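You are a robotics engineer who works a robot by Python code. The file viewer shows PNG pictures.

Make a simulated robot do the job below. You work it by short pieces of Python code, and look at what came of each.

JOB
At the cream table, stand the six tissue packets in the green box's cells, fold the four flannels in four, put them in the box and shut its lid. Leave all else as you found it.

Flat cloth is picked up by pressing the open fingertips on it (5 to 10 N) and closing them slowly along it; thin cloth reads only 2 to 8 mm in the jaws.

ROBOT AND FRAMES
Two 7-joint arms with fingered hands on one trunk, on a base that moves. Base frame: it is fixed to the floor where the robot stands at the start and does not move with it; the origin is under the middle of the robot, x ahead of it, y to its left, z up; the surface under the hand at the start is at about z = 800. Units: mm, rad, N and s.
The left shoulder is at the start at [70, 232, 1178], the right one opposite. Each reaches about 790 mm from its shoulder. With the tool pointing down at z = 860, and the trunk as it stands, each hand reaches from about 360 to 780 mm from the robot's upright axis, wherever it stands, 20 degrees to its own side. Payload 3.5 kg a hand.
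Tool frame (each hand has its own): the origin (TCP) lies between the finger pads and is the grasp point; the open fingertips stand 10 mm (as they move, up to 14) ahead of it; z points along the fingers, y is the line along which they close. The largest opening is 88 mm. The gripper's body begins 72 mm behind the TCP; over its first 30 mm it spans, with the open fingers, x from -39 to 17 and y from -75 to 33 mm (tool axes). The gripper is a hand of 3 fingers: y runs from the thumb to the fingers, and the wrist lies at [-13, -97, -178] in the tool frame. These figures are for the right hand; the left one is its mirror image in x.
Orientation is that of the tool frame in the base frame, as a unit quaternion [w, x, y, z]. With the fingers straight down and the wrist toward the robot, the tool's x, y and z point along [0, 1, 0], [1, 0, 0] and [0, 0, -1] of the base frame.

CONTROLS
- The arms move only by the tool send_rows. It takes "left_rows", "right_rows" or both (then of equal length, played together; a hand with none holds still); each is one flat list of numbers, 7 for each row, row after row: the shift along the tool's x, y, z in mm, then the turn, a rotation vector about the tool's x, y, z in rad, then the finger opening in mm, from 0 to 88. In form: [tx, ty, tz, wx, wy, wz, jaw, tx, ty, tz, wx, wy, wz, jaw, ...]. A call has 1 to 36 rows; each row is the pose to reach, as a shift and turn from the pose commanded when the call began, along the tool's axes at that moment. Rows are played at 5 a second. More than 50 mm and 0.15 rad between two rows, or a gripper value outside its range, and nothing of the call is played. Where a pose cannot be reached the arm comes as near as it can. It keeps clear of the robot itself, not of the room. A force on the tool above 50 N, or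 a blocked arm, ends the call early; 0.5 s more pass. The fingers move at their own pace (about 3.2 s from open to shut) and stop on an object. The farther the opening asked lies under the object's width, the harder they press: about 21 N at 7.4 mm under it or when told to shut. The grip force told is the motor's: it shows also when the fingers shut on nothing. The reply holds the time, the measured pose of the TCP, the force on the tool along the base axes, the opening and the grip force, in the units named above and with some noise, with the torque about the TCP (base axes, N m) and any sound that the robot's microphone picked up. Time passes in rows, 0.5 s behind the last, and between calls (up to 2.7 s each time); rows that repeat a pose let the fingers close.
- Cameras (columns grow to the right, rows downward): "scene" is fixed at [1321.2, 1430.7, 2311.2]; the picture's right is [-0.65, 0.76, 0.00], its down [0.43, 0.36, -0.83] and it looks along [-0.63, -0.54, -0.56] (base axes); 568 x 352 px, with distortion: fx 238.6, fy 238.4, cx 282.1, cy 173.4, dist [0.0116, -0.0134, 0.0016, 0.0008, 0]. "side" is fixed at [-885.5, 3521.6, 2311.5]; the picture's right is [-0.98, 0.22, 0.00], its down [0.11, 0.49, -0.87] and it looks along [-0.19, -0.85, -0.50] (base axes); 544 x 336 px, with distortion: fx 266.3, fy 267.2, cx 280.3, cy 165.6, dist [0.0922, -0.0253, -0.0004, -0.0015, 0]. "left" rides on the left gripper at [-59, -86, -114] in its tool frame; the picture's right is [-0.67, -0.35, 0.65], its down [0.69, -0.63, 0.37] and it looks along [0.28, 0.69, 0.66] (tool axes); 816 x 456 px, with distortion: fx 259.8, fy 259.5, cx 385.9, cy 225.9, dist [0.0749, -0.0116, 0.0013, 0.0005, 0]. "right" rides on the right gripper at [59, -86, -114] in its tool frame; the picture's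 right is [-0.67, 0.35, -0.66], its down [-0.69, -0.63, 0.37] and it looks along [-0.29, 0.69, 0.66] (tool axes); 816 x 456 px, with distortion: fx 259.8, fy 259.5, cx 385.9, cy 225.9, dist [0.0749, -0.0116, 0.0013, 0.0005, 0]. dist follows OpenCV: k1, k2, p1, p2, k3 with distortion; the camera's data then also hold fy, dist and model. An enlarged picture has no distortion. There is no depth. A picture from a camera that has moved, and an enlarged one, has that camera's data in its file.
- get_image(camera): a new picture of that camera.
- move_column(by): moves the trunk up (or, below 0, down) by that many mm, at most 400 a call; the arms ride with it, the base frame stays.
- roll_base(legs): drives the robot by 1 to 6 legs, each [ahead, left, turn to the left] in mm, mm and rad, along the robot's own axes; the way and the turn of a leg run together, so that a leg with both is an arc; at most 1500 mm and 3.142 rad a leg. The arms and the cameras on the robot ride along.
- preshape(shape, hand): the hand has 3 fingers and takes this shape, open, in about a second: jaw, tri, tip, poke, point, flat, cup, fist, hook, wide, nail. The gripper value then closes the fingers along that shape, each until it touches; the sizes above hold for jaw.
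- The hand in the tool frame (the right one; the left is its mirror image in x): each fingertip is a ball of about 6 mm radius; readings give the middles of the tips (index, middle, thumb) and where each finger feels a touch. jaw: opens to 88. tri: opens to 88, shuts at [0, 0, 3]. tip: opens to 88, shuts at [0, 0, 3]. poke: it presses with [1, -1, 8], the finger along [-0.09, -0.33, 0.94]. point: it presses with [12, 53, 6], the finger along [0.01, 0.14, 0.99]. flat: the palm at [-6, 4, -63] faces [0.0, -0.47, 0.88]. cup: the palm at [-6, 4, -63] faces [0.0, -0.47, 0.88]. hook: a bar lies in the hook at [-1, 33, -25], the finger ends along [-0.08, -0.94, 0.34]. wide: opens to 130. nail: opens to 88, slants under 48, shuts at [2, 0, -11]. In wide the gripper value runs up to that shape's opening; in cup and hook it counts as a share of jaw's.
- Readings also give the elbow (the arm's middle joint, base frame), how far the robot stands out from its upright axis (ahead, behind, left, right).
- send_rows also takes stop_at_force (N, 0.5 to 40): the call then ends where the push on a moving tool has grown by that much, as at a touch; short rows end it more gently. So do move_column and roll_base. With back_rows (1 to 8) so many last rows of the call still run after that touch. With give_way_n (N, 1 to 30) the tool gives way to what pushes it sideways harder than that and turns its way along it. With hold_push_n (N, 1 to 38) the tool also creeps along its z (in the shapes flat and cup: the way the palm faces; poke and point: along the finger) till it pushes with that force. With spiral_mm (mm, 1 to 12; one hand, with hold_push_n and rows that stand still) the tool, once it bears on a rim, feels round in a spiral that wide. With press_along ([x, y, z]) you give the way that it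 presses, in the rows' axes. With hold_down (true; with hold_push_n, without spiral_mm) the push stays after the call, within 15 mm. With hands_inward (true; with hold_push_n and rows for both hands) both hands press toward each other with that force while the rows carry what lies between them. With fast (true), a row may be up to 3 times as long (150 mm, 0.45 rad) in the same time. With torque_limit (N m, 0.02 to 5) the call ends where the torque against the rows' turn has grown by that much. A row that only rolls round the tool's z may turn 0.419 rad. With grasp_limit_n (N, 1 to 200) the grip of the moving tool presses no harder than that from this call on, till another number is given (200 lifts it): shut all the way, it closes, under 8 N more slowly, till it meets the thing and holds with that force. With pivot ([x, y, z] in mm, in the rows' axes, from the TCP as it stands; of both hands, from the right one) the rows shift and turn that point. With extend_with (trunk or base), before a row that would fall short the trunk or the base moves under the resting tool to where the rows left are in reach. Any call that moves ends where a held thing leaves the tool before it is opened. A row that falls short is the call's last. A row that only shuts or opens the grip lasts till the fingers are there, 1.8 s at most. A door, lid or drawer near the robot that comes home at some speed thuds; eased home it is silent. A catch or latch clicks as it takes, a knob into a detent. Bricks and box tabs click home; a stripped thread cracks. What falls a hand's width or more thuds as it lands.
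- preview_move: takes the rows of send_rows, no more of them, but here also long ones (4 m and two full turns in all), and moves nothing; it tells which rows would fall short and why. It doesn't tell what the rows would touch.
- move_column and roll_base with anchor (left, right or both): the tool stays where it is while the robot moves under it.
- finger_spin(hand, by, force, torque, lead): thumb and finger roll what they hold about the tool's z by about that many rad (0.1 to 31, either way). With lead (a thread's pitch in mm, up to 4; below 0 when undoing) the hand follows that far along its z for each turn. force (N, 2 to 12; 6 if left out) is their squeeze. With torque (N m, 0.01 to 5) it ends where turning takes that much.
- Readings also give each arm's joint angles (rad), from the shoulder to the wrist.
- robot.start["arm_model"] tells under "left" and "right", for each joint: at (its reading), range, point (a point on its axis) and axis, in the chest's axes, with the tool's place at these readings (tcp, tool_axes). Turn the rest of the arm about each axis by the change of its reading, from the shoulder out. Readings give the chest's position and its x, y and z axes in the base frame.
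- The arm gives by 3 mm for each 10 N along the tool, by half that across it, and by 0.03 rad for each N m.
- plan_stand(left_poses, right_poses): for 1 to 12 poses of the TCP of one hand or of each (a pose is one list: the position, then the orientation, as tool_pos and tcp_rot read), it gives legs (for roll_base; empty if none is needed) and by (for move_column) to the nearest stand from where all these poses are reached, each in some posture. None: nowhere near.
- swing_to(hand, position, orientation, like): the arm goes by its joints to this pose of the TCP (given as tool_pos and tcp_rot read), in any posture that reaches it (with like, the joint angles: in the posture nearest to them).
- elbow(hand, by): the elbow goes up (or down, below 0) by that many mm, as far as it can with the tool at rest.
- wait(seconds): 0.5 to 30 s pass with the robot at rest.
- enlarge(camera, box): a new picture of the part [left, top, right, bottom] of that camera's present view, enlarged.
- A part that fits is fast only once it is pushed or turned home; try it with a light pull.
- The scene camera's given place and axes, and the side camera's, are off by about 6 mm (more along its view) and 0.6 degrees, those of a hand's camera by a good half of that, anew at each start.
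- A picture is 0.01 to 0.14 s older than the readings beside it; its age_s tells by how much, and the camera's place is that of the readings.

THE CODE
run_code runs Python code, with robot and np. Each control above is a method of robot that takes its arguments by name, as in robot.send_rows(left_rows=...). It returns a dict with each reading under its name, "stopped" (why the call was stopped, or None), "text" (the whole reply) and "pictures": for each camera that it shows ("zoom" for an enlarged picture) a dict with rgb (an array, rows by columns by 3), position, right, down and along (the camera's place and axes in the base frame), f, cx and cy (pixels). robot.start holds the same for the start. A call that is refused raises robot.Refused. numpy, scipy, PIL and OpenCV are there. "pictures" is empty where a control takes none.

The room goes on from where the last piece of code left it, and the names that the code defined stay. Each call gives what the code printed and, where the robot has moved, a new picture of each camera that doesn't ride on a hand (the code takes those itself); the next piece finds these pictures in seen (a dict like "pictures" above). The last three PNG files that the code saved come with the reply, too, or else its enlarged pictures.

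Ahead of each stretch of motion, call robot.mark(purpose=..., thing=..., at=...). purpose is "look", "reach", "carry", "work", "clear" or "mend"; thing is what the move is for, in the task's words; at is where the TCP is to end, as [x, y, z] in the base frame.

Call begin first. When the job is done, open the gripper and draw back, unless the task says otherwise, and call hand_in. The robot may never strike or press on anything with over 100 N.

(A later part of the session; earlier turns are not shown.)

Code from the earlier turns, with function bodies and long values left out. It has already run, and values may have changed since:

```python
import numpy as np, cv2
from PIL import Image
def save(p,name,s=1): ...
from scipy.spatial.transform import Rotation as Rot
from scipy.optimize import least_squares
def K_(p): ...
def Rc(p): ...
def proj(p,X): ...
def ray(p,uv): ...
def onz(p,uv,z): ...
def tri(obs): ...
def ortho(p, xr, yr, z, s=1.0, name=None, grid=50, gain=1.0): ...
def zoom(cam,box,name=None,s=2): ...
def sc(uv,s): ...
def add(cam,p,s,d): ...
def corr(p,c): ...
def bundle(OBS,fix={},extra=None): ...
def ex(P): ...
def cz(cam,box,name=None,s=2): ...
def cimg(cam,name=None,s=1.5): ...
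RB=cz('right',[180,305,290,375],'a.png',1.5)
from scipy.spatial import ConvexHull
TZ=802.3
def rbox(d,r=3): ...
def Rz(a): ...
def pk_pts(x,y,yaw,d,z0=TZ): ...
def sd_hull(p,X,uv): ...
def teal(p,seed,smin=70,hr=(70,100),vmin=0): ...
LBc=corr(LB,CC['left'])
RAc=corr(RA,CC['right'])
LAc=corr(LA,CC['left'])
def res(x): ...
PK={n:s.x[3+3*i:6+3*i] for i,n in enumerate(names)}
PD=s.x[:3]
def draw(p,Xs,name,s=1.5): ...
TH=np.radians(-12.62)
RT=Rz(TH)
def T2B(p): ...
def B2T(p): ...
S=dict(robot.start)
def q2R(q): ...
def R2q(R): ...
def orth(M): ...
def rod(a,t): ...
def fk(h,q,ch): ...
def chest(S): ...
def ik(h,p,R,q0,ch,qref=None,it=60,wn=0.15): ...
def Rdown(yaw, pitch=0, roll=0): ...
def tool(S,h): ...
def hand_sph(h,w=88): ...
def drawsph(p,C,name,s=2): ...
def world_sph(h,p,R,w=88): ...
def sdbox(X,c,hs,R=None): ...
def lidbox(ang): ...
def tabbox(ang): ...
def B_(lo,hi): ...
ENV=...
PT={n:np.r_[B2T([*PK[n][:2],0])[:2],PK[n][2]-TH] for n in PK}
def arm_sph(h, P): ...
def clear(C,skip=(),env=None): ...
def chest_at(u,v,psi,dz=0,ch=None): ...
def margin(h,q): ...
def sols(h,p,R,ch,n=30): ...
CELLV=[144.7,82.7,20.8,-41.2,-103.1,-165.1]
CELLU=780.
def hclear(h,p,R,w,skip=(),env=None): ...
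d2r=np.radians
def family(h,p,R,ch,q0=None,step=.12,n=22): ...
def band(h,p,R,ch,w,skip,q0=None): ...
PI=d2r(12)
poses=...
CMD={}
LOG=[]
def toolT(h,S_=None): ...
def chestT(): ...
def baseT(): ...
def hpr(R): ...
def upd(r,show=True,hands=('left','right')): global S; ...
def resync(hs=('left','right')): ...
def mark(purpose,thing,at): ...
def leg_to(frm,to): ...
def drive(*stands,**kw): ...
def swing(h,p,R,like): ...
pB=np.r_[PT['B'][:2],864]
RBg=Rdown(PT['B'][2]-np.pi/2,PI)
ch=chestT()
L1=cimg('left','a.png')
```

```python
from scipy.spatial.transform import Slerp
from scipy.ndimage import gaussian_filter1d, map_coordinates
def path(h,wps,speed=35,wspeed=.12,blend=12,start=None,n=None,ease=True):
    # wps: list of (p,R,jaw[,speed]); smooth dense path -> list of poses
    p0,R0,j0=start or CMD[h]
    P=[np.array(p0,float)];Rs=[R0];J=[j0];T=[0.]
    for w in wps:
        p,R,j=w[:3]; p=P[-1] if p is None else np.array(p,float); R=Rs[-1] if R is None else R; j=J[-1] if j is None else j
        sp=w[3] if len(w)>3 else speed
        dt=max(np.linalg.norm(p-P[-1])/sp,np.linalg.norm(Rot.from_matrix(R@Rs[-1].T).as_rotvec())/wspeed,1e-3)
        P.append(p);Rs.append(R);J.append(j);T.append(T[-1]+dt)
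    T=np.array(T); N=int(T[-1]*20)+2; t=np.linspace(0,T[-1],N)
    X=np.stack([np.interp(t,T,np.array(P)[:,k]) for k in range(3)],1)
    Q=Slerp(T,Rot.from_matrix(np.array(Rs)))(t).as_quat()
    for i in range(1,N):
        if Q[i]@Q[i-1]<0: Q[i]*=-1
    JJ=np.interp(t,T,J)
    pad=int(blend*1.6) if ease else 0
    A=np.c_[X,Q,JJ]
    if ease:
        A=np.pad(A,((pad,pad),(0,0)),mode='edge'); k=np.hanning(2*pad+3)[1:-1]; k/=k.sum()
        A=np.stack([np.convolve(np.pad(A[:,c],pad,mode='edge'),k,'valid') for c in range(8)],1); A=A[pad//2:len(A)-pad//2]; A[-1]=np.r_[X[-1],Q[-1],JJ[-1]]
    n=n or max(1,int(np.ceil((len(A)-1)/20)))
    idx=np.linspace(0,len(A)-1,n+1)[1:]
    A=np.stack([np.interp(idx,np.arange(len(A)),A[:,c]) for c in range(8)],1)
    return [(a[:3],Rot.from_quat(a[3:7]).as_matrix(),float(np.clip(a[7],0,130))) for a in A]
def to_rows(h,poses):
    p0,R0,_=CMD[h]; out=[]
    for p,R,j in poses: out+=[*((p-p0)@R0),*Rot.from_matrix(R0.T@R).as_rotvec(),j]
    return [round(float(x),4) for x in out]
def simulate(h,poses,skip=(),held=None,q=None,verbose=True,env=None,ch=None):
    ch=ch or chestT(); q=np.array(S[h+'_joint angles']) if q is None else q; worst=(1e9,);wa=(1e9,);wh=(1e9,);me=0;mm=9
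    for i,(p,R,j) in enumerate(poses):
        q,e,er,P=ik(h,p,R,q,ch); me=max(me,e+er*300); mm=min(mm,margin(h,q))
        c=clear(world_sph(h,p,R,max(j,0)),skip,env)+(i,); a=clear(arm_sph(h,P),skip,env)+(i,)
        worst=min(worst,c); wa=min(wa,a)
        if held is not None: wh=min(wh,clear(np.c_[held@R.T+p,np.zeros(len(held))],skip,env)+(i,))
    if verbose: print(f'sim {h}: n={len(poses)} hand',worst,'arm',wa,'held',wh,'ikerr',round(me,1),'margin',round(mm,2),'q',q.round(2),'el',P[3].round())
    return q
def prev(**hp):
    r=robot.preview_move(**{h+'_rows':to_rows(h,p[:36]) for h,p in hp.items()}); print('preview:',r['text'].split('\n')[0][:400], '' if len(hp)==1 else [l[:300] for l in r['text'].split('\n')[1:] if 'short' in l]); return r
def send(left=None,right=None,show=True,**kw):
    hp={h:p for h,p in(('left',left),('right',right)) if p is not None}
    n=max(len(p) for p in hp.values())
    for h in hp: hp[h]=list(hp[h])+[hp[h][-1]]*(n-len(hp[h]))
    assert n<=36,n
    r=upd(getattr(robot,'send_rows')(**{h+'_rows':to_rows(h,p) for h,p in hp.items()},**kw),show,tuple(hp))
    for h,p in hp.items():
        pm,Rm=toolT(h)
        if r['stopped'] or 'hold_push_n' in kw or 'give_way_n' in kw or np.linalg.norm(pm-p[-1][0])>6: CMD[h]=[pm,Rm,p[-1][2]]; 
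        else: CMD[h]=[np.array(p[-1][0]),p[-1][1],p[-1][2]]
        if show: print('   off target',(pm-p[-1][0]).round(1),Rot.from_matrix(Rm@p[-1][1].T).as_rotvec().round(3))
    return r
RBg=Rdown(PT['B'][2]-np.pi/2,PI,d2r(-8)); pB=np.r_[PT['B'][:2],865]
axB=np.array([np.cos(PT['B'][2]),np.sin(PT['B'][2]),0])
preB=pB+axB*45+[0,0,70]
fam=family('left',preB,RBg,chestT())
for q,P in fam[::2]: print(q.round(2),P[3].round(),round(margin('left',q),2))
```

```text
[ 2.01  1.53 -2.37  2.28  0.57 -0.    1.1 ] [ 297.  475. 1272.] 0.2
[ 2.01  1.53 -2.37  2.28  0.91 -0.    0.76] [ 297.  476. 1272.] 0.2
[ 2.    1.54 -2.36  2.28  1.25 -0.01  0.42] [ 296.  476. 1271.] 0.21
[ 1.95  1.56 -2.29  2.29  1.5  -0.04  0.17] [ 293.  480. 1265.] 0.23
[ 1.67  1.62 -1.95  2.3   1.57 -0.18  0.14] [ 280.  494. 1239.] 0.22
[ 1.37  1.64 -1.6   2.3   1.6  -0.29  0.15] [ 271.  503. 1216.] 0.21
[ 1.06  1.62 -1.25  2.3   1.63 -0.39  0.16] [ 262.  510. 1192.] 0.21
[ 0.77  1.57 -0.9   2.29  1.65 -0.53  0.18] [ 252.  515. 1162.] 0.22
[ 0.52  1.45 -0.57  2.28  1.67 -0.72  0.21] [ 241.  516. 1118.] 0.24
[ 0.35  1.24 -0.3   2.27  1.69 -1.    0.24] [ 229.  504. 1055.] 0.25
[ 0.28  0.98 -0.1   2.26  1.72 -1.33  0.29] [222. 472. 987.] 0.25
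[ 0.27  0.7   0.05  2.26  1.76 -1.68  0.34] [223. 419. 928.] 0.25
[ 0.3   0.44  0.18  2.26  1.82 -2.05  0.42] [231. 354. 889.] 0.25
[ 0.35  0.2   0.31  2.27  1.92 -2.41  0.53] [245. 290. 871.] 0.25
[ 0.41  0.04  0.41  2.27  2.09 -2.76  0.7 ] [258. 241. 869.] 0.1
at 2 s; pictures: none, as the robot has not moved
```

```python
def simswing(h,q1,skip=(),w=88,ch=None):
    q0=np.array(S[h+'_joint angles']); ch=ch or chestT(); out=[];wc=(1e9,)
    for t in np.linspace(0,1,11):
        p,R,P,_=fk(h,q0+(q1-q0)*t,ch); out.append(p); wc=min(wc,clear(np.r_[world_sph(h,p,R,w),arm_sph(h,P)],skip)+(round(t,1),))
    print(np.array(out).round().astype(int).tolist(),wc); return wc[0]
q1=ik('left',preB,RBg,[0.32,1.1,-0.2,2.26,1.7,-1.15,0.26],chestT())[0]
if simswing('left',q1)>25:
    mark('reach','tissue packet',pB)
    swing('left',preB,RBg,q1)
    L2=cimg('left','a.png'); draw(L2,[pk_pts(*PK[n],PD) for n in 'AB'],'a.png')
```

```text
[[544, 82, 1211], [544, 81, 1172], [541, 81, 1136], [537, 84, 1104], [532, 90, 1074], [527, 98, 1047], [522, 108, 1021], [516, 122, 998], [509, 139, 975], [501, 159, 954], [491, 182, 935]] (52.9, 'B', 2, np.float64(1.0))
t 5.2 stopped: None | base [ 95.403 -11.432  -0.001] chest z 1154.5
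  left [491.2 182.8 935.2] [-49.7  11.8  -8.1] w 87.6 gf 0.0 F [ 1.7 -1.3  0.4] q [ 0.32  1.16 -0.22  2.27  1.7  -1.11  0.27] el [ 226.  497. 1033.]
at 5 s; pictures: scene, side, a.png
```

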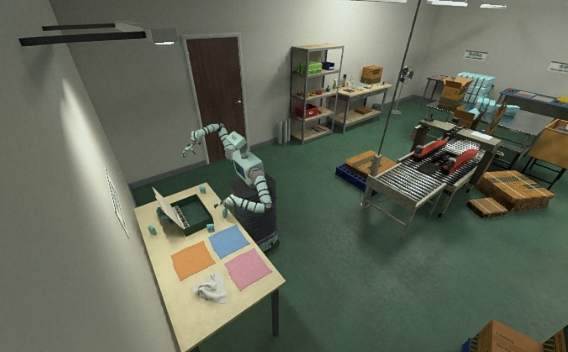

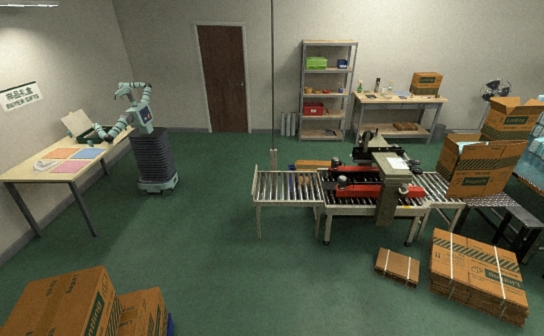

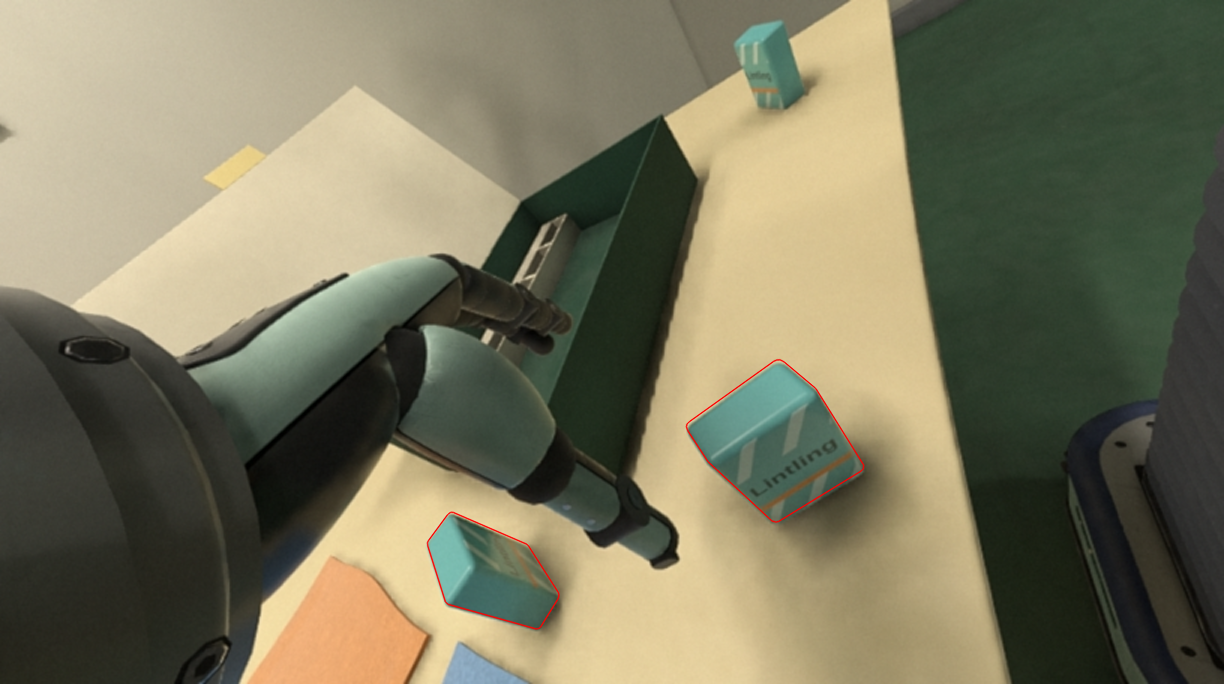

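```python
def zoom_on(cam,X,pad=1.25,minw=0,name=None,s=1.5):
    p=cimg(cam); uv=proj(p,X); lo,hi=uv.min(0),uv.max(0); c=(lo+hi)/2; hw=np.maximum((hi-lo)/2*pad,minw/2*np.array([1,.56])); H,W=p['rgb'].shape[:2]
    box=[max(0,c[0]-hw[0]),max(0,c[1]-hw[1]),min(W,c[0]+hw[0]),min(H,c[1]+hw[1])]
    return cz(cam,box,name,s)
def tealness(p):
    f=cv2.GaussianBlur(p['rgb'].astype(np.float32),(0,0),0.8)+4
    return np.log(f[...,2]+f[...,1])-np.log(2*f[...,0]), f
def edge_pts(p,X,rad=8,step=6,thr=0.025):
    t,f=tealness(p); uv=proj(p,X); hv=uv[ConvexHull(uv).vertices]; H,W=t.shape
    lf=np.log(f); out=[]
    for a,b in zip(hv,np.roll(hv,-1,0)):
        L=np.linalg.norm(b-a)
        if L<3*step: continue
        d=(b-a)/L; n=np.array([d[1],-d[0]])
        if n@(a-uv.mean(0))<0: n=-n
        for s_ in np.arange(step,L-step/2,step):
            c=a+d*s_; o=np.arange(-rad,rad+.01,.25); pts=c+o[:,None]*n
            if pts.min()<1 or pts[:,0].max()>W-2 or pts[:,1].max()>H-2: continue
            prof=np.stack([np.mean([map_coordinates(f[...,k],[pts[:,1]+d[1]*e,pts[:,0]+d[0]*e],order=1) for e in(-2,0,2)],0) for k in range(3)],1)
            g=np.linalg.norm(np.gradient(gaussian_filter1d(prof,2,axis=0),axis=0),axis=1)*4
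            i=g.argmax()
            if i<4 or i>len(g)-5 or g[i]<3: continue
            inside=prof[max(0,i-12)]
            if (inside[1]+inside[2])/(2*inside[0])<1.25: continue
            out.append(pts[i])
    return np.array(out)
def fit_pk(pics,x0,d=None,freed=False,it=3,rad=10):
    d=PD.copy() if d is None else d; x=np.array(x0,float)
    for k in range(it):
        E=[edge_pts(p,pk_pts(*x,d),rad=rad/(1+k*.7)) for p in pics]
        def res(v):
            X=pk_pts(*v[:3],v[3:] if freed else d)
            return np.concatenate([sd_hull(p,X,e)*np.linalg.norm(X.mean(0)-p['position'])/p['f']/.2 for p,e in zip(pics,E) if len(e)])
        s=least_squares(res,np.r_[x,d] if freed else x,loss='cauchy',x_scale=[1,1,.03]+([1,1,1] if freed else []))
        x=s.x[:3]; d=s.x[3:] if freed else d
    print('fit',B2T([*x[:2],0])[:2].round(2),np.degrees(x[2]-TH).round(2),d.round(2),'n',[len(e) for e in E],'med',np.median(np.abs(s.fun))*.2)
    return x,d,E
ZB=zoom_on('left',pk_pts(*PK['B'],PD)); ZAa=zoom_on('left',pk_pts(*PK['A'],PD))
xB,dB,E=fit_pk([ZB],PK['B'],freed=True)
xB2,dB2,E=fit_pk([ZB,LBc],PK['B'],freed=True)
xA,dA,E=fit_pk([ZAa,LBc],PK['A'],freed=True)
draw(ZB,[pk_pts(*xB,dB)],'a.png')
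```

```text
fit [421.92 197.37] 40.57 [ 26.92  13.02 155.58] n [57] med 0.013479103537363224
fit [458.96 152.26] 40.62 [54.29 20.69 74.62] n [69, 41] med 0.042530058301206625
fit [628.73 246.84] -24.42 [53.86 24.51 75.81] n [97, 21] med 0.020542404296813685
at 5 s; pictures: a.png
```

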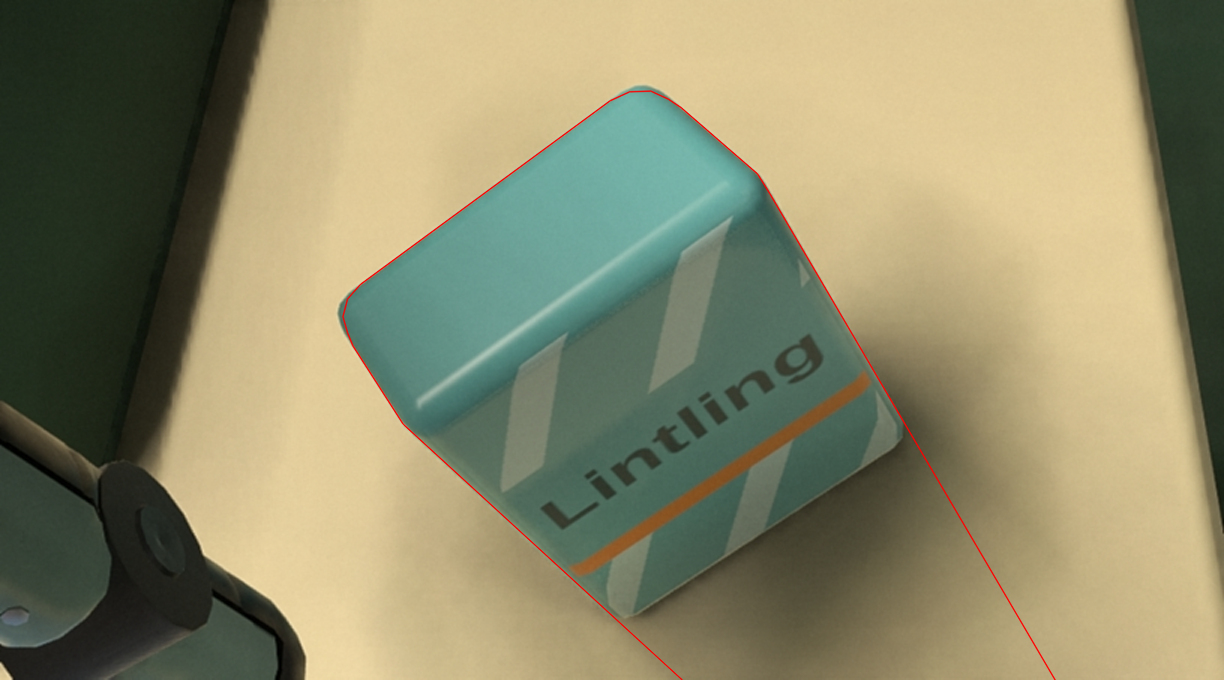

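```python
import inspect
def edge_pts(p,X,rad=8,step=6,tt=1.08):
    t,f=tealness(p); uv=proj(p,X); hv=uv[ConvexHull(uv).vertices]; H,W=t.shape; out=[]
    for a,b in zip(hv,np.roll(hv,-1,0)):
        L=np.linalg.norm(b-a)
        if L<3*step: continue
        d=(b-a)/L; n=np.array([d[1],-d[0]])
        if n@(a-uv.mean(0))<0: n=-n
        for s_ in np.arange(step,L-step/2,step):
            c=a+d*s_; o=np.arange(-rad,rad+.01,.25); pts=c+o[:,None]*n
            if pts.min()<3 or pts[:,0].max()>W-4 or pts[:,1].max()>H-4: continue
            prof=np.stack([np.mean([map_coordinates(f[...,k],[pts[:,1]+d[1]*e,pts[:,0]+d[0]*e],order=1) for e in(-2,0,2)],0) for k in range(3)],1)
            g=np.linalg.norm(np.gradient(gaussian_filter1d(prof,2,axis=0),axis=0),axis=1)*4
            i=g.argmax()
            if i<4 or i>len(g)-5 or g[i]<3: continue
            inside=prof[max(0,i-12)]
            if (inside[1]+inside[2])/(2*inside[0])<tt: continue
            out.append(pts[i])
    return np.array(out).reshape(-1,2)
ZCc=zoom_on('right',pk_pts(*PK['C'],PD)); ZCl=zoom_on('left',pk_pts(*PK['C'],PD),minw=136)
sets={'A':[ZAa,LBc],'B':[ZB,LBc],'C':[RB,ZCc,ZCl]}
x=np.r_[PD,np.ravel([PK[n] for n in sets])]
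for k in range(3):
    E={n:[edge_pts(p,pk_pts(*x[3+3*i:6+3*i],x[:3]),rad=14/(1+k*.5)) for p in sets[n]] for i,n in enumerate(sets)}
    def res(v):
        r=[]
        for i,n in enumerate(sets):
            X=pk_pts(*v[3+3*i:6+3*i],v[:3])
            for p,e in zip(sets[n],E[n]):
                if len(e): r.append(sd_hull(p,X,e)*np.linalg.norm(X.mean(0)-p['position'])/p['f']/.5)
        return np.concatenate(r)
    s=least_squares(res,x,loss='soft_l1',x_scale=[1,1,1]+[1,1,.03]*3); x=s.x
print(x[:3],np.median(np.abs(s.fun))*.5)
for i,n in enumerate(sets):
    print(n,B2T([*x[3+3*i:5+3*i],0]).round(1),np.degrees(x[5+3*i]-TH))
    for p in sets[n]: fit_pk([p],x[3+3*i:6+3*i],x[:3])
```

```text
[53.592 24.653 76.42 ] 0.2014891773604157
A [627.6 246.7   0. ] -24.12857593212241
fit [627.65 246.78] -24.11 [53.59 24.65 76.42] n [127] med 0.07813937060334014
fit [628.17 245.86] -23.99 [53.59 24.65 76.42] n [29] med 0.10177144037274018
B [456.7 154.9   0. ] 39.589048636616724
fit [456.77 154.9 ] 40.65 [53.59 24.65 76.42] n [106] med 0.08551466752900261
fit [456.3 154.9] 35.82 [53.59 24.65 76.42] n [30] med 0.627128077023051
C [ 494.4 -282.4    0. ] -51.152595031016425
fit [ 494.32 -282.55] -51.01 [53.59 24.65 76.42] n [58] med 0.08379083766575293
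fit [ 494.59 -282.31] -51.07 [53.59 24.65 76.42] n [146] med 0.07107551320293531
fit [ 494.1  -281.57] -51.56 [53.59 24.65 76.42] n [111] med 0.14696867290857146
at 5 s; pictures: 039_zoom.png, 041_zoom.png
```

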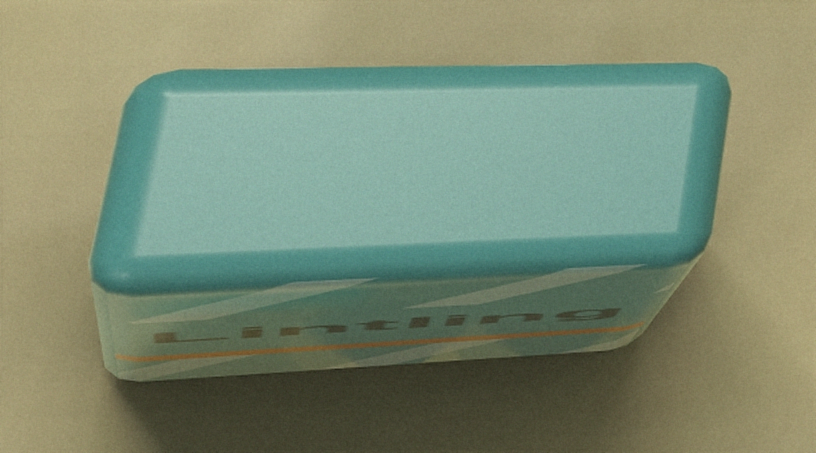

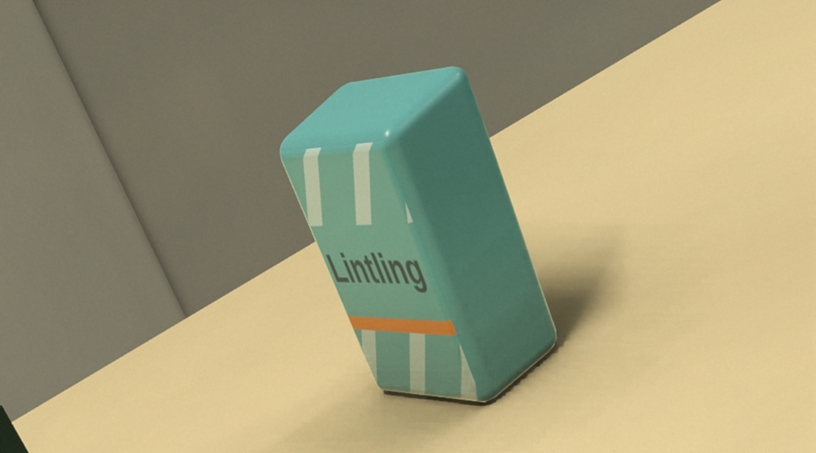

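```python
PD=x[:3].copy()
def setpk(n,u,v,deg):
    PT[n]=np.array([u,v,d2r(deg)]); PK[n]=np.r_[T2B([u,v,0])[:2],d2r(deg)+TH]; ENV[n]=(np.r_[u,v,TZ+38.2],np.array([26.8,12.3,38.2]),Rz(d2r(deg)))
setpk('A',627.6,246.7,-24.1); setpk('B',456.8,154.9,40.6); setpk('C',494.4,-282.4,-51.05)
def grasp_pose(n,k,pitch,roll,z=863,h='left'):
    R=Rdown(PT[n][2]+d2r(k),d2r(pitch),d2r(roll)); mid=np.array([0.7 if h=='left' else -0.9,-0.2,2.8])
    return np.r_[PT[n][:2],z]-R@mid,R
pB,RBg=grasp_pose('B',-90,12,-8)
ps=path('left',[(pB+axB*8+[0,0,32],RBg,50,16),(pB,RBg,44,12)])
simulate('left',ps,'B'); 
send(left=ps)
ZB=zoom_on('left',pk_pts(*PK['B'],PD),pad=1.6); draw(ZB,[pk_pts(*PK['B'],PD)],'a.png')
print(S['left_fingertips'])
```

```text
sim left: n=8 hand (48.8, 'table', 2, 7) arm (167.2, 'table', 10, 7) held (1000000000.0,) ikerr 0.0 margin 0.18 q [ 0.18  1.   -0.34  2.31  1.4  -1.05  0.26] el [194. 476. 981.]
t 7.2 stopped: None | base [ 95.403 -11.432  -0.001] chest z 1155.5
   left joints allow a turn about the tool's z of : [4.538, -1.745]
  left [455.9 154.4 866. ] [-49.7  11.8  -8.3] w 43.4 gf 0.0 F [ 1.5 -0.6  1.5] q [ 0.17  1.01 -0.34  2.31  1.41 -1.06  0.26] el [193. 477. 983.]
   off target [-0.4 -0.6  0.2] [-0.001  0.005 -0.006]
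[[-5.8, 27.7, 2.9], [8.8, 27.3, 2.0], [0.3, -28.5, 3.4]]
at 7 s; pictures: scene, side, a.png
```

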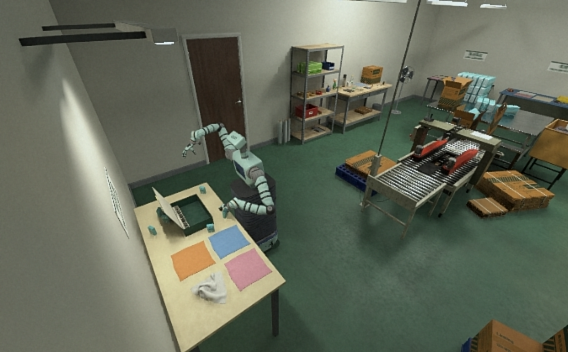

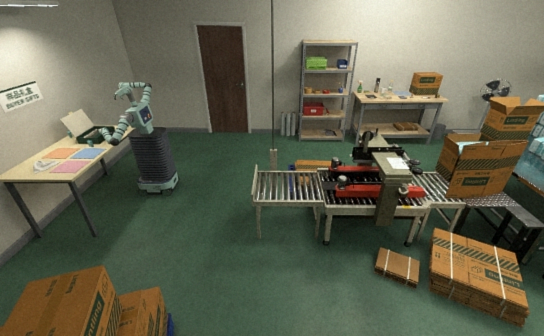

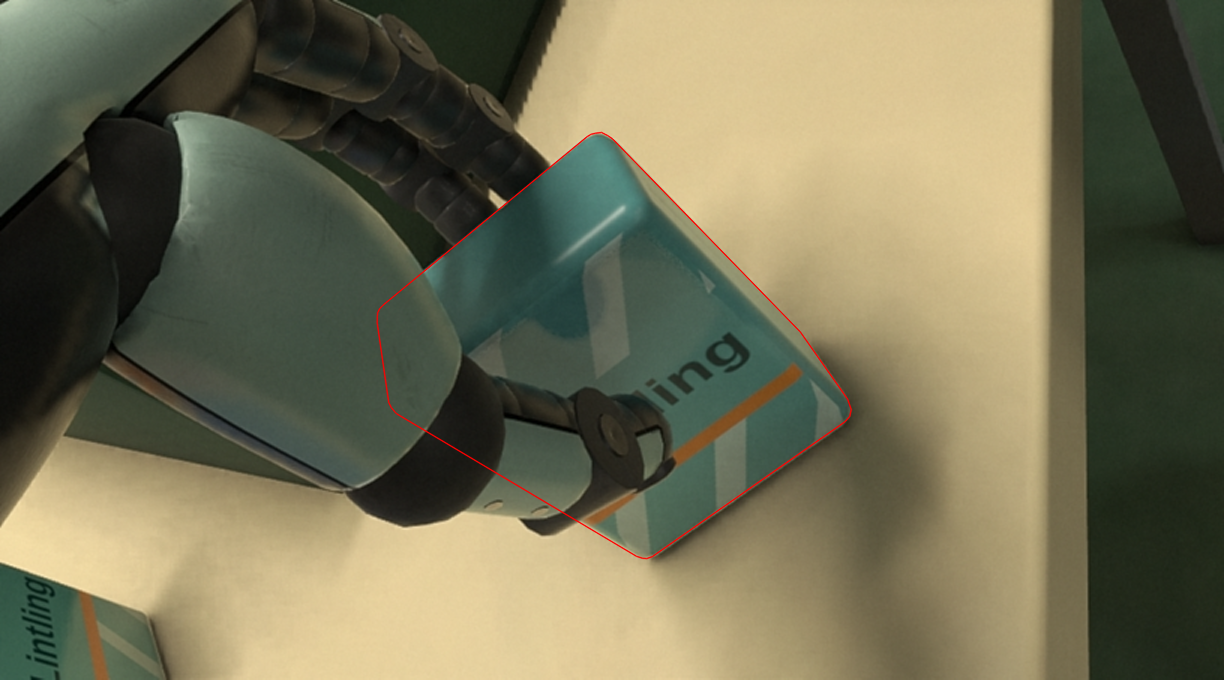

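```python
def hold(h,j,n=1): return [(CMD[h][0],CMD[h][1],j)]*n
send(left=hold('left',0,2),grasp_limit_n=6)
print(LOG[-1])
ZB=zoom_on('left',pk_pts(*PK['B'],PD),pad=1.6); draw(ZB,[pk_pts(*PK['B'],PD)],'a.png')
C=world_sph('left',*tool(S,'left'),w=S['left_grip_width'])
p_=zoom_on('scene',C[:12,:3],minw=70); drawsph(p_,C[:12],'b.png')
p_=zoom_on('side',C[:12,:3],minw=70); drawsph(p_,C[:12],'c.png')
```

```text
t 8.9 stopped: None | base [ 95.5   -11.41   -0.001] chest z 1155.5
   left_mean force : [1.34, -0.9, 1.72]
   left_touch : [[-5.2, 11.3, 2.5], [9.2, 10.9, 2.2], [0.0, -11.3, 2.9]]
   right_mean force : [-0.28, 0.17, 0.37]
   left joints allow a turn about the tool's z of : [4.538, -1.745]
  left [455.8 154.5 866.1] [-49.7  11.8  -8.3] w 20.6 gf 6.6 F [ 1.6 -0.6  1.8] q [ 0.17  1.01 -0.34  2.31  1.41 -1.06  0.26] el [193. 477. 983.]
   off target [-0.6 -0.5  0.3] [-0.001  0.005 -0.006]
time: 8.9
left_tool_pos: [478.5, 51.2, 866.1]
left_tcp_rot: [0.117, 0.965, 0.23, -0.045]
left_wrist_force: [1.4, -0.9, 1.8]
left_mean force: [1.34, -0.9, 1.72]
left_ft_torque: [0.18, 0.2, -0.06]
left_grip_width: 20.6
left_finger_force: 6.6
left_shape: jaw
left_fingertips: [[-4.5, 15.8, 2.7], [9.4, 15.3, 2.9], [0.0, -16.5, 2.2]]
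left_touch: [[-5.2, 11.3, 2.5], [9.2, 10.9, 2.2], [0.0, -11.3, 2.9]]
left_joint angles: [0.173, 1.007, -0.337, 2.314, 1.41, -1.056, 0.257]
left_elbow: [292.0, 423.0, 983.0]
right_tool_pos: [418.2, -484.1, 1193.4]
right_tcp_rot: [-0.001, 0.782, 0.624, 0.0]
right_wrist_force: [-0.2, 0.1, 0.5]
right_mean force: [-0.28, 0.17, 0.37]
right_ft_torque: [-0.1, -0.08, -0.1]
right_grip_width: 87.6
right_finger_force: 0.1
right_shape: jaw
right_fingertips: [[4.8, 49.5, 2.2], [-8.5, 50.2, 3.3], [0.0, -49.7, 0.1]]
right_joint angles: [0.518, 2.292, -0.108, 1.972, 2.377, -1.159, 0.778]
right_elbow: [34.0, -499.0, 1350.0]
left joints allow a turn about the tool's z of: [4.538, -1.745]
trunk travel left (down, up): [-232.0, 222.0]
robot x, y, heading: [90.7, -32.0, -0.221]
stands out: [490.0, 260.0, 560.0, 540.0]
chest position: [99.5, -33.7, 1155.5]
chest axes: [[0.9664, -0.2197, -0.133], [0.2217, 0.9751, 0.0002], [0.1297, -0.0297, 0.9911]]
at 9 s; pictures: scene, side, a.png, b.png, c.png
```

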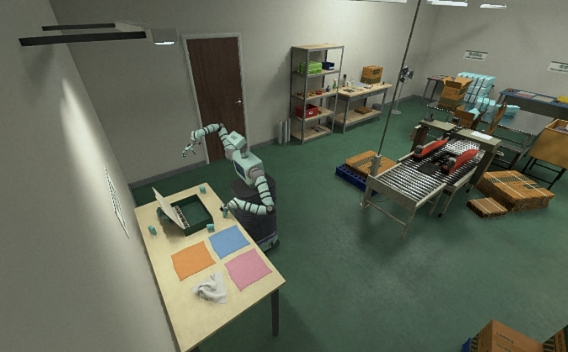

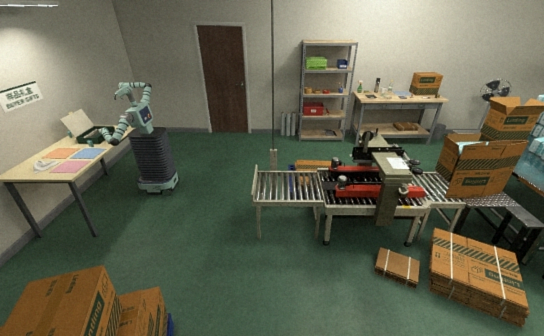

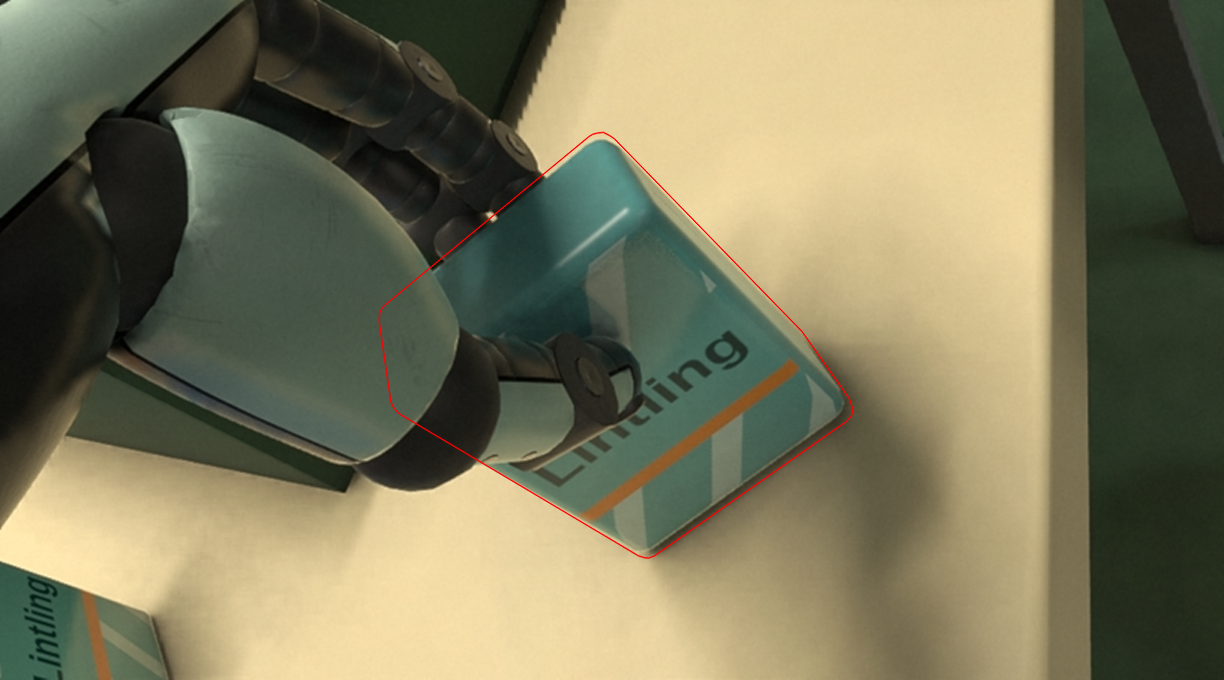

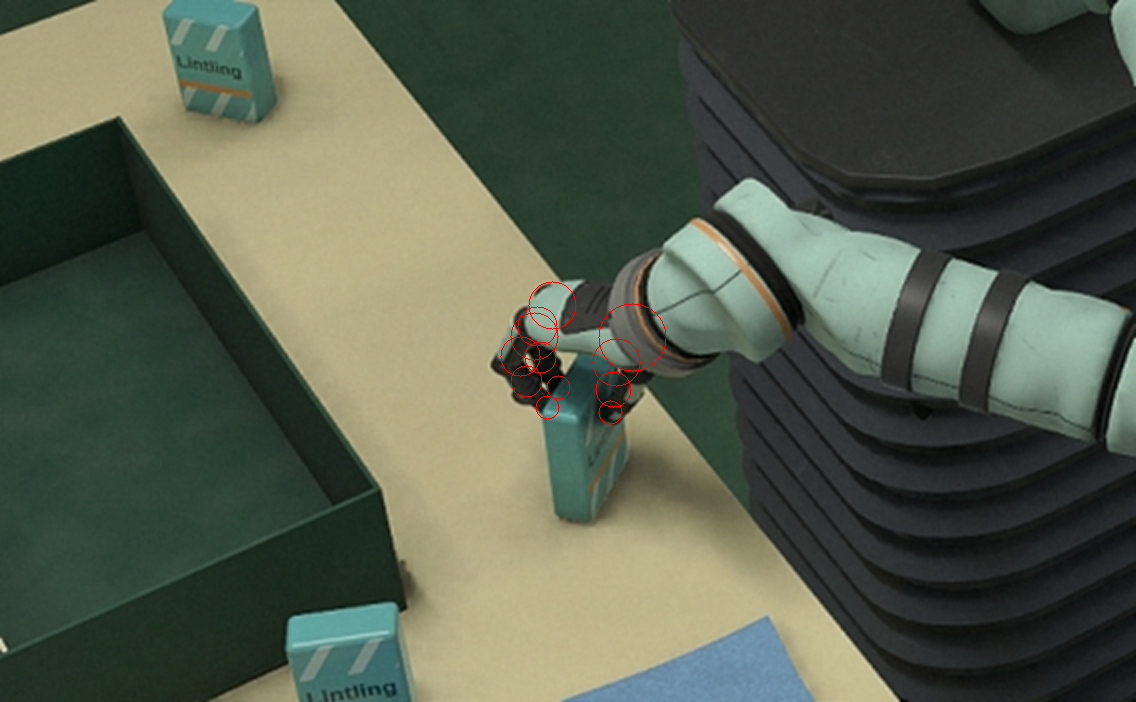

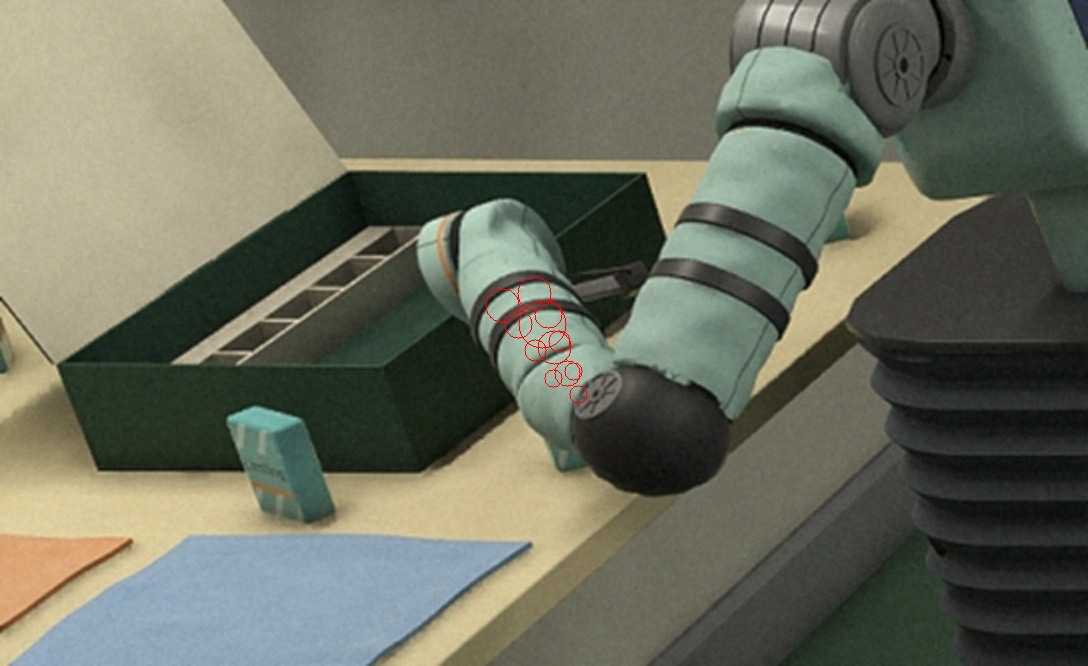

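```python
def ray_tool(p,uv,h,S_=None):
    pt,Rt=tool(S_ or S,h); return (p['position']-pt)@Rt, ray(p,uv)@Rt
o,d=ray_tool(ZB,sc([(424,67),(516,145),(588,377)],1.5),'left')
print(o)
for xx in (-10,-12,-14,-16): print(xx,(o+d*((xx-o[0])/d[:,0])[:,None]).round(1).tolist())
zr=zoom_on('scene',C[:12,:3],minw=70)
pt,Rt=tool(S,'left')
o2,d2=ray_tool(zr,sc([(490,366),(512,398),(513,320)],2),'left')
for xx in (9,12): print(xx,(o2+d2*((xx-o2[0])/d2[:,0])[:,None]).round(1).tolist())
# cells, seen from the start and later pictures
def orthoT(p,ur,vr,z,s=1.0,name=None,grid=50,gain=1.0):
    q=dict(p); q['position']=B2T(p['position'])
    for k in('right','down','along'): q[k]=B2T(p[k])
    return ortho(q,ur,vr,z,s,name,grid,gain)
a=orthoT(LAc,(750,830),(-210,190),841.3,3,None,10); b=orthoT(RAc,(750,830),(-210,190),841.3,3,None,10); c=orthoT(L1,(750,830),(-210,190),841.3,3,None,10)
Image.fromarray(np.vstack([a,b,c])).save('a.png')
```

```text
[ -59.305  -87.263 -112.522]
-10 [[-10.0, 39.3, -22.6], [-10.0, 27.8, -3.5], [-10.0, -28.8, -18.7]]
-12 [[-12.0, 34.1, -26.2], [-12.0, 23.1, -7.9], [-12.0, -31.1, -22.5]]
-14 [[-14.0, 29.0, -29.9], [-14.0, 18.4, -12.4], [-14.0, -33.5, -26.3]]
-16 [[-16.0, 23.9, -33.5], [-16.0, 13.8, -16.8], [-16.0, -35.9, -30.1]]
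9 [[9.0, 49.0, -17.6], [9.0, 36.6, 5.0], [9.0, 35.4, -65.7]]
12 [[12.0, 47.5, -22.2], [12.0, 35.2, 0.3], [12.0, 33.9, -70.2]]
at 9 s; pictures: a.png
```

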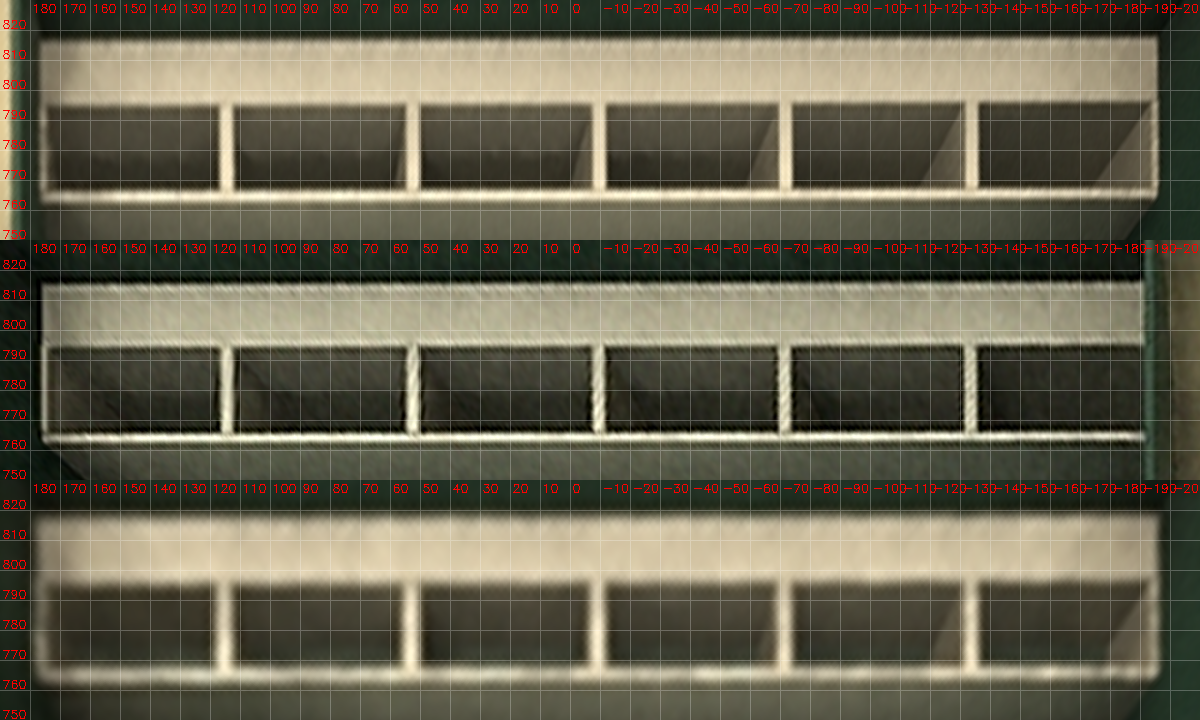

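```python
CELLV=[145.4,83.4,21.4,-40.7,-102.7,-164.7]; CELLU=780.9
def hand_sph(h,w=88):
    a=w/2+6; t=(a-16)/34
    py,pz=39+15*t,-22-4*t; dy,dz=27+26*t,-3-6*t
    L=[(5,a,3,6.5),(-9,a,3,6.5),(0,-a,2,6.5)]
    for x in (5,-10): L+=[(x,dy,dz,6.5),(x,(dy+py)/2,(dz+pz)/2,7),(x,py,pz,8),(x*1.2,py/2+12,-45,10),(x*1.4,22,-68,13)]
    L+=[(0,-29-17*t,-19,8.5),(0,-32-8*t,-45,13),(0,-28,-72,18),(-10,0,-85,27),(-12,-25,-100,32),
       (-13,-55,-122,42),(-13,-78,-152,45),(-13,-97,-178,50),(59,-92,-120,25),(30,-95,-145,18)]
    L=np.array(L,float)
    if h=='left': L[:,0]*=-1
    return L
HELD={}
def take(h,n,k):
    p,R=toolT(h); Rp=Rz(PT[n][2]+d2r(k))   # packet axes: x along thickness (heading), y along width
    HELD[h]=((np.r_[PT[n][:2],TZ+PD[2]/2]-p)@R,R.T@Rp); ENV.pop(n,None)
PKL=rbox([PD[1],PD[0],PD[2]])
def heldpts(h): return PKL[::16]@HELD[h][1].T+HELD[h][0]
def place_pose(h,cell,zb,yaw=0,du=0,dv=0):
    R=Rz(yaw)@HELD[h][1].T
    return np.array([CELLU+du,CELLV[cell-1]+dv,zb+PD[2]/2])-R@HELD[h][0],R
take('left','B',-90)
ph,Rh=place_pose('left',1,856)
p0,R0,_=CMD['left']
Rm=Slerp([0,1],Rot.from_matrix([R0,Rh]))([.35])[0].as_matrix()
ps=path('left',[(p0+[4,2,30],R0,0,20),(np.array([505,160,985.]),Rm,0),(np.array([640,150,990.]),Rh,0),(ph+[-8,0,45],Rh,0),(ph,Rh,0,20)])
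simulate('left',ps,held=heldpts('left')); prev(left=ps)
mark('carry','tissue packet',ph)
send(left=ps)
def heldworld(h):
    p,R=tool(S,h); return (PKL@HELD[h][1].T+HELD[h][0])@R.T+p
ZB=zoom_on('left',heldworld('left'),pad=1.9); draw(ZB,[heldworld('left')],'a.png'); print(S['left_fingertips'],S.get('left_touch'))
```

```text
sim left: n=17 hand (19.4, 'lid', 10, 16) arm (131.7, 'bl', 9, 16) held (5.8, 'bl', 2, 14) ikerr 0.0 margin 0.11 q [ 1.05  0.61 -0.63  1.32  0.88 -1.2   1.09] el [ 410.  335. 1026.]
preview: every row is in reach 
t 13.4 stopped: None | base [ 95.5   -11.41   -0.001] chest z 1155.4
   left_touch : [[-5.2, 10.4, 3.1], [9.3, 11.0, 1.9], [0.0, -11.6, 3.0]]
   left joints allow a turn about the tool's z of : [1.396, -1.571]
  left [781.2 144.4 920.1] [-0.2 11.8 -8.3] w 18.6 gf 5.7 F [ 0.7 -0.8  0.7] q [ 1.04  0.62 -0.63  1.34  0.88 -1.22  1.1 ] el [ 409.  338. 1026.]
   off target [0.7 0.  0.3] [-0.     0.     0.002]
[[-4.9, 14.6, 4.3], [9.2, 15.3, 2.8], [0.0, -16.5, 2.2]] [[-5.2, 10.4, 3.1], [9.3, 11.0, 1.9], [0.0, -11.6, 3.0]]
at 13 s; pictures: scene, side, a.png
```

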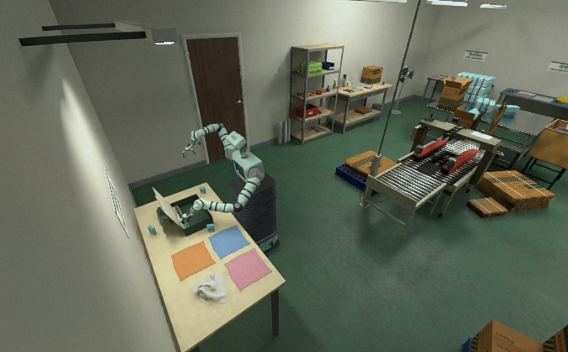

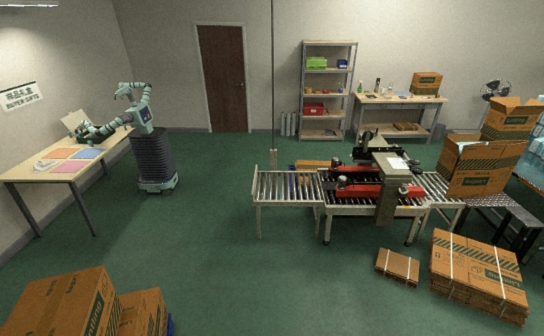

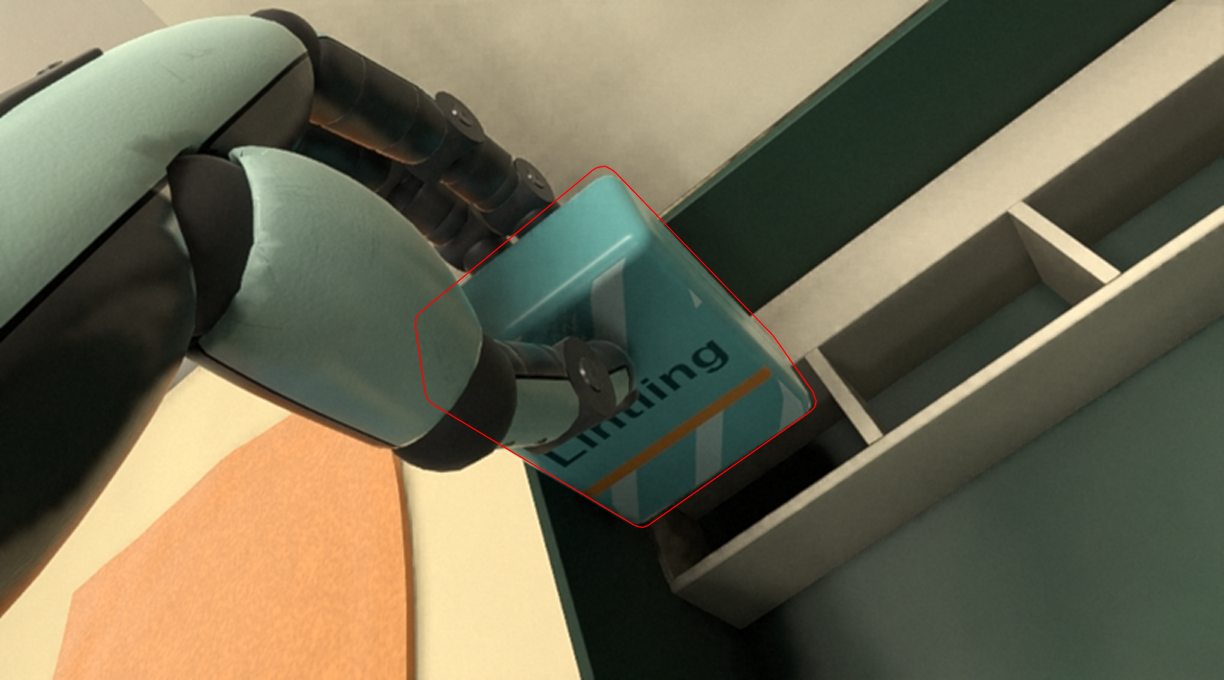

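```python
def sil_pts(p,X,rad,occ,step=7):
    f=cv2.GaussianBlur(p['rgb'].astype(np.float32),(0,0),0.8); uv=proj(p,X); hv=uv[ConvexHull(uv).vertices]; H,W=f.shape[:2]; out=[]
    ouv=proj(p,occ[:,:3]); orad=occ[:,3]*p['f']/((occ[:,:3]-p['position'])@Rc(p)[2])
    for a,b in zip(hv,np.roll(hv,-1,0)):
        L=np.linalg.norm(b-a)
        if L<3*step: continue
        d=(b-a)/L; n=np.array([d[1],-d[0]])
        if n@(a-uv.mean(0))<0: n=-n
        for s_ in np.arange(step,L-step/2,step):
            c=a+d*s_
            if (np.linalg.norm(ouv-c,axis=1)<orad).any(): continue
            o=np.arange(-rad-3,rad+3.01,.25); pts=c+o[:,None]*n
            if pts.min()<3 or pts[:,0].max()>W-4 or pts[:,1].max()>H-4: continue
            prof=np.stack([np.mean([map_coordinates(f[...,k],[pts[:,1]+d[1]*e,pts[:,0]+d[0]*e],order=1) for e in(-2,0,2)],0) for k in range(3)],1)
            # outermost strong edge of blue channel / colour
            g=np.linalg.norm(np.gradient(gaussian_filter1d(prof,2,axis=0),axis=0),axis=1)*4; g[:12]=0; g[-12:]=0
            i=g.argmax()
            if i<=12 or i>=len(g)-13 or g[i]<2.5: continue
            out.append(pts[i])
    return np.array(out).reshape(-1,2)
def fit_held(h,p,name='a.png',rad=10,axis=0):
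    pt,Rt=tool(S,h); c0,R0=HELD[h]; tips=np.array(S[h+'_fingertips']); a=-tips[2,1]
    occ=np.array([[0,-a,2,10],[0,-a-12,-19,13],[0,-a-14,-32,15],[0,-32,-45,21],[0,-30,-60,24],[0,-28,-72,24]],float); occ[:,:3]=occ[:,:3]@Rt.T+pt
    def W(v): return ((PKL@(Rot.from_rotvec(v[3:]).as_matrix()@R0).T)+Rot.from_rotvec(v[3:]).apply(c0)+v[:3])@Rt.T+pt
    v=np.zeros(6); half=PD[1]/2 if axis==0 else PD[0]/2
    for k in range(4):
        E=sil_pts(p,W(v),rad/(1+k*.6),occ); mm=150/p['f']
        def res(v):
            Rr=Rot.from_rotvec(v[3:]); c=Rr.apply(c0)+v[:3]; n=(Rr.as_matrix()@R0)[:,axis]
            mid=((tips[0]+tips[1])/2+tips[2])/2
            return np.r_[sd_hull(p,W(v),E)*mm/.25,v[:3]/1.5,v[3:]/.06,((mid-c)@n)/.5]
        s=least_squares(res,v,loss='cauchy',x_scale=[1,1,1,.02,.02,.02]); v=s.x
    Rr=Rot.from_rotvec(v[3:]); new=(Rr.apply(c0)+v[:3],Rr.as_matrix()@R0)
    print('held change mm',v[:3].round(1),'deg',np.degrees(v[3:]).round(1),'n',len(E),'med',(np.median(np.abs(s.fun))*.25).round(2))
    im=cv2.resize(p['rgb'],None,fx=1.5,fy=1.5,interpolation=cv2.INTER_CUBIC)
    cv2.polylines(im,[cv2.convexHull((((proj(p,W(v))+.5)*1.5-.5)*16).astype(np.int32))],True,(255,0,0),1,cv2.LINE_AA,4)
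    for e in E: cv2.circle(im,tuple(((e+.5)*1.5).astype(int)),1,(255,255,0),-1)
    for cv_ in CELLV:
        q=T2B([[CELLU+a*14.4,cv_+b*29,841.3] for a,b in((1,1),(1,-1),(-1,-1),(-1,1))]); uv=(proj(p,q)+.5)*1.5-.5
        if np.abs(uv).max()<4000: cv2.polylines(im,[(uv*16).astype(np.int32)],True,(0,255,255),1,cv2.LINE_AA,4)
    Image.fromarray(im).save(name); return new
new=fit_held('left',ZB)
def held_state(h,H=None):
    c,R=H or HELD[h]; p,Rt=toolT(h); Rw=Rt@R; print('packet bottom',(p+Rt@c-Rw[:,2]*PD[2]/2).round(1),'tilt deg',np.degrees(Rot.from_matrix(Rw).as_rotvec()).round(1))
held_state('left',new)
```

```text
held change mm [ 0.3 -1.1  0.8] deg [-2.   0.8  1.1] n 59 med 0.04
packet bottom [783.1 146.7 855.4] tilt deg [ 1.  -2.1 -0.5]
at 13 s; pictures: a.png
```

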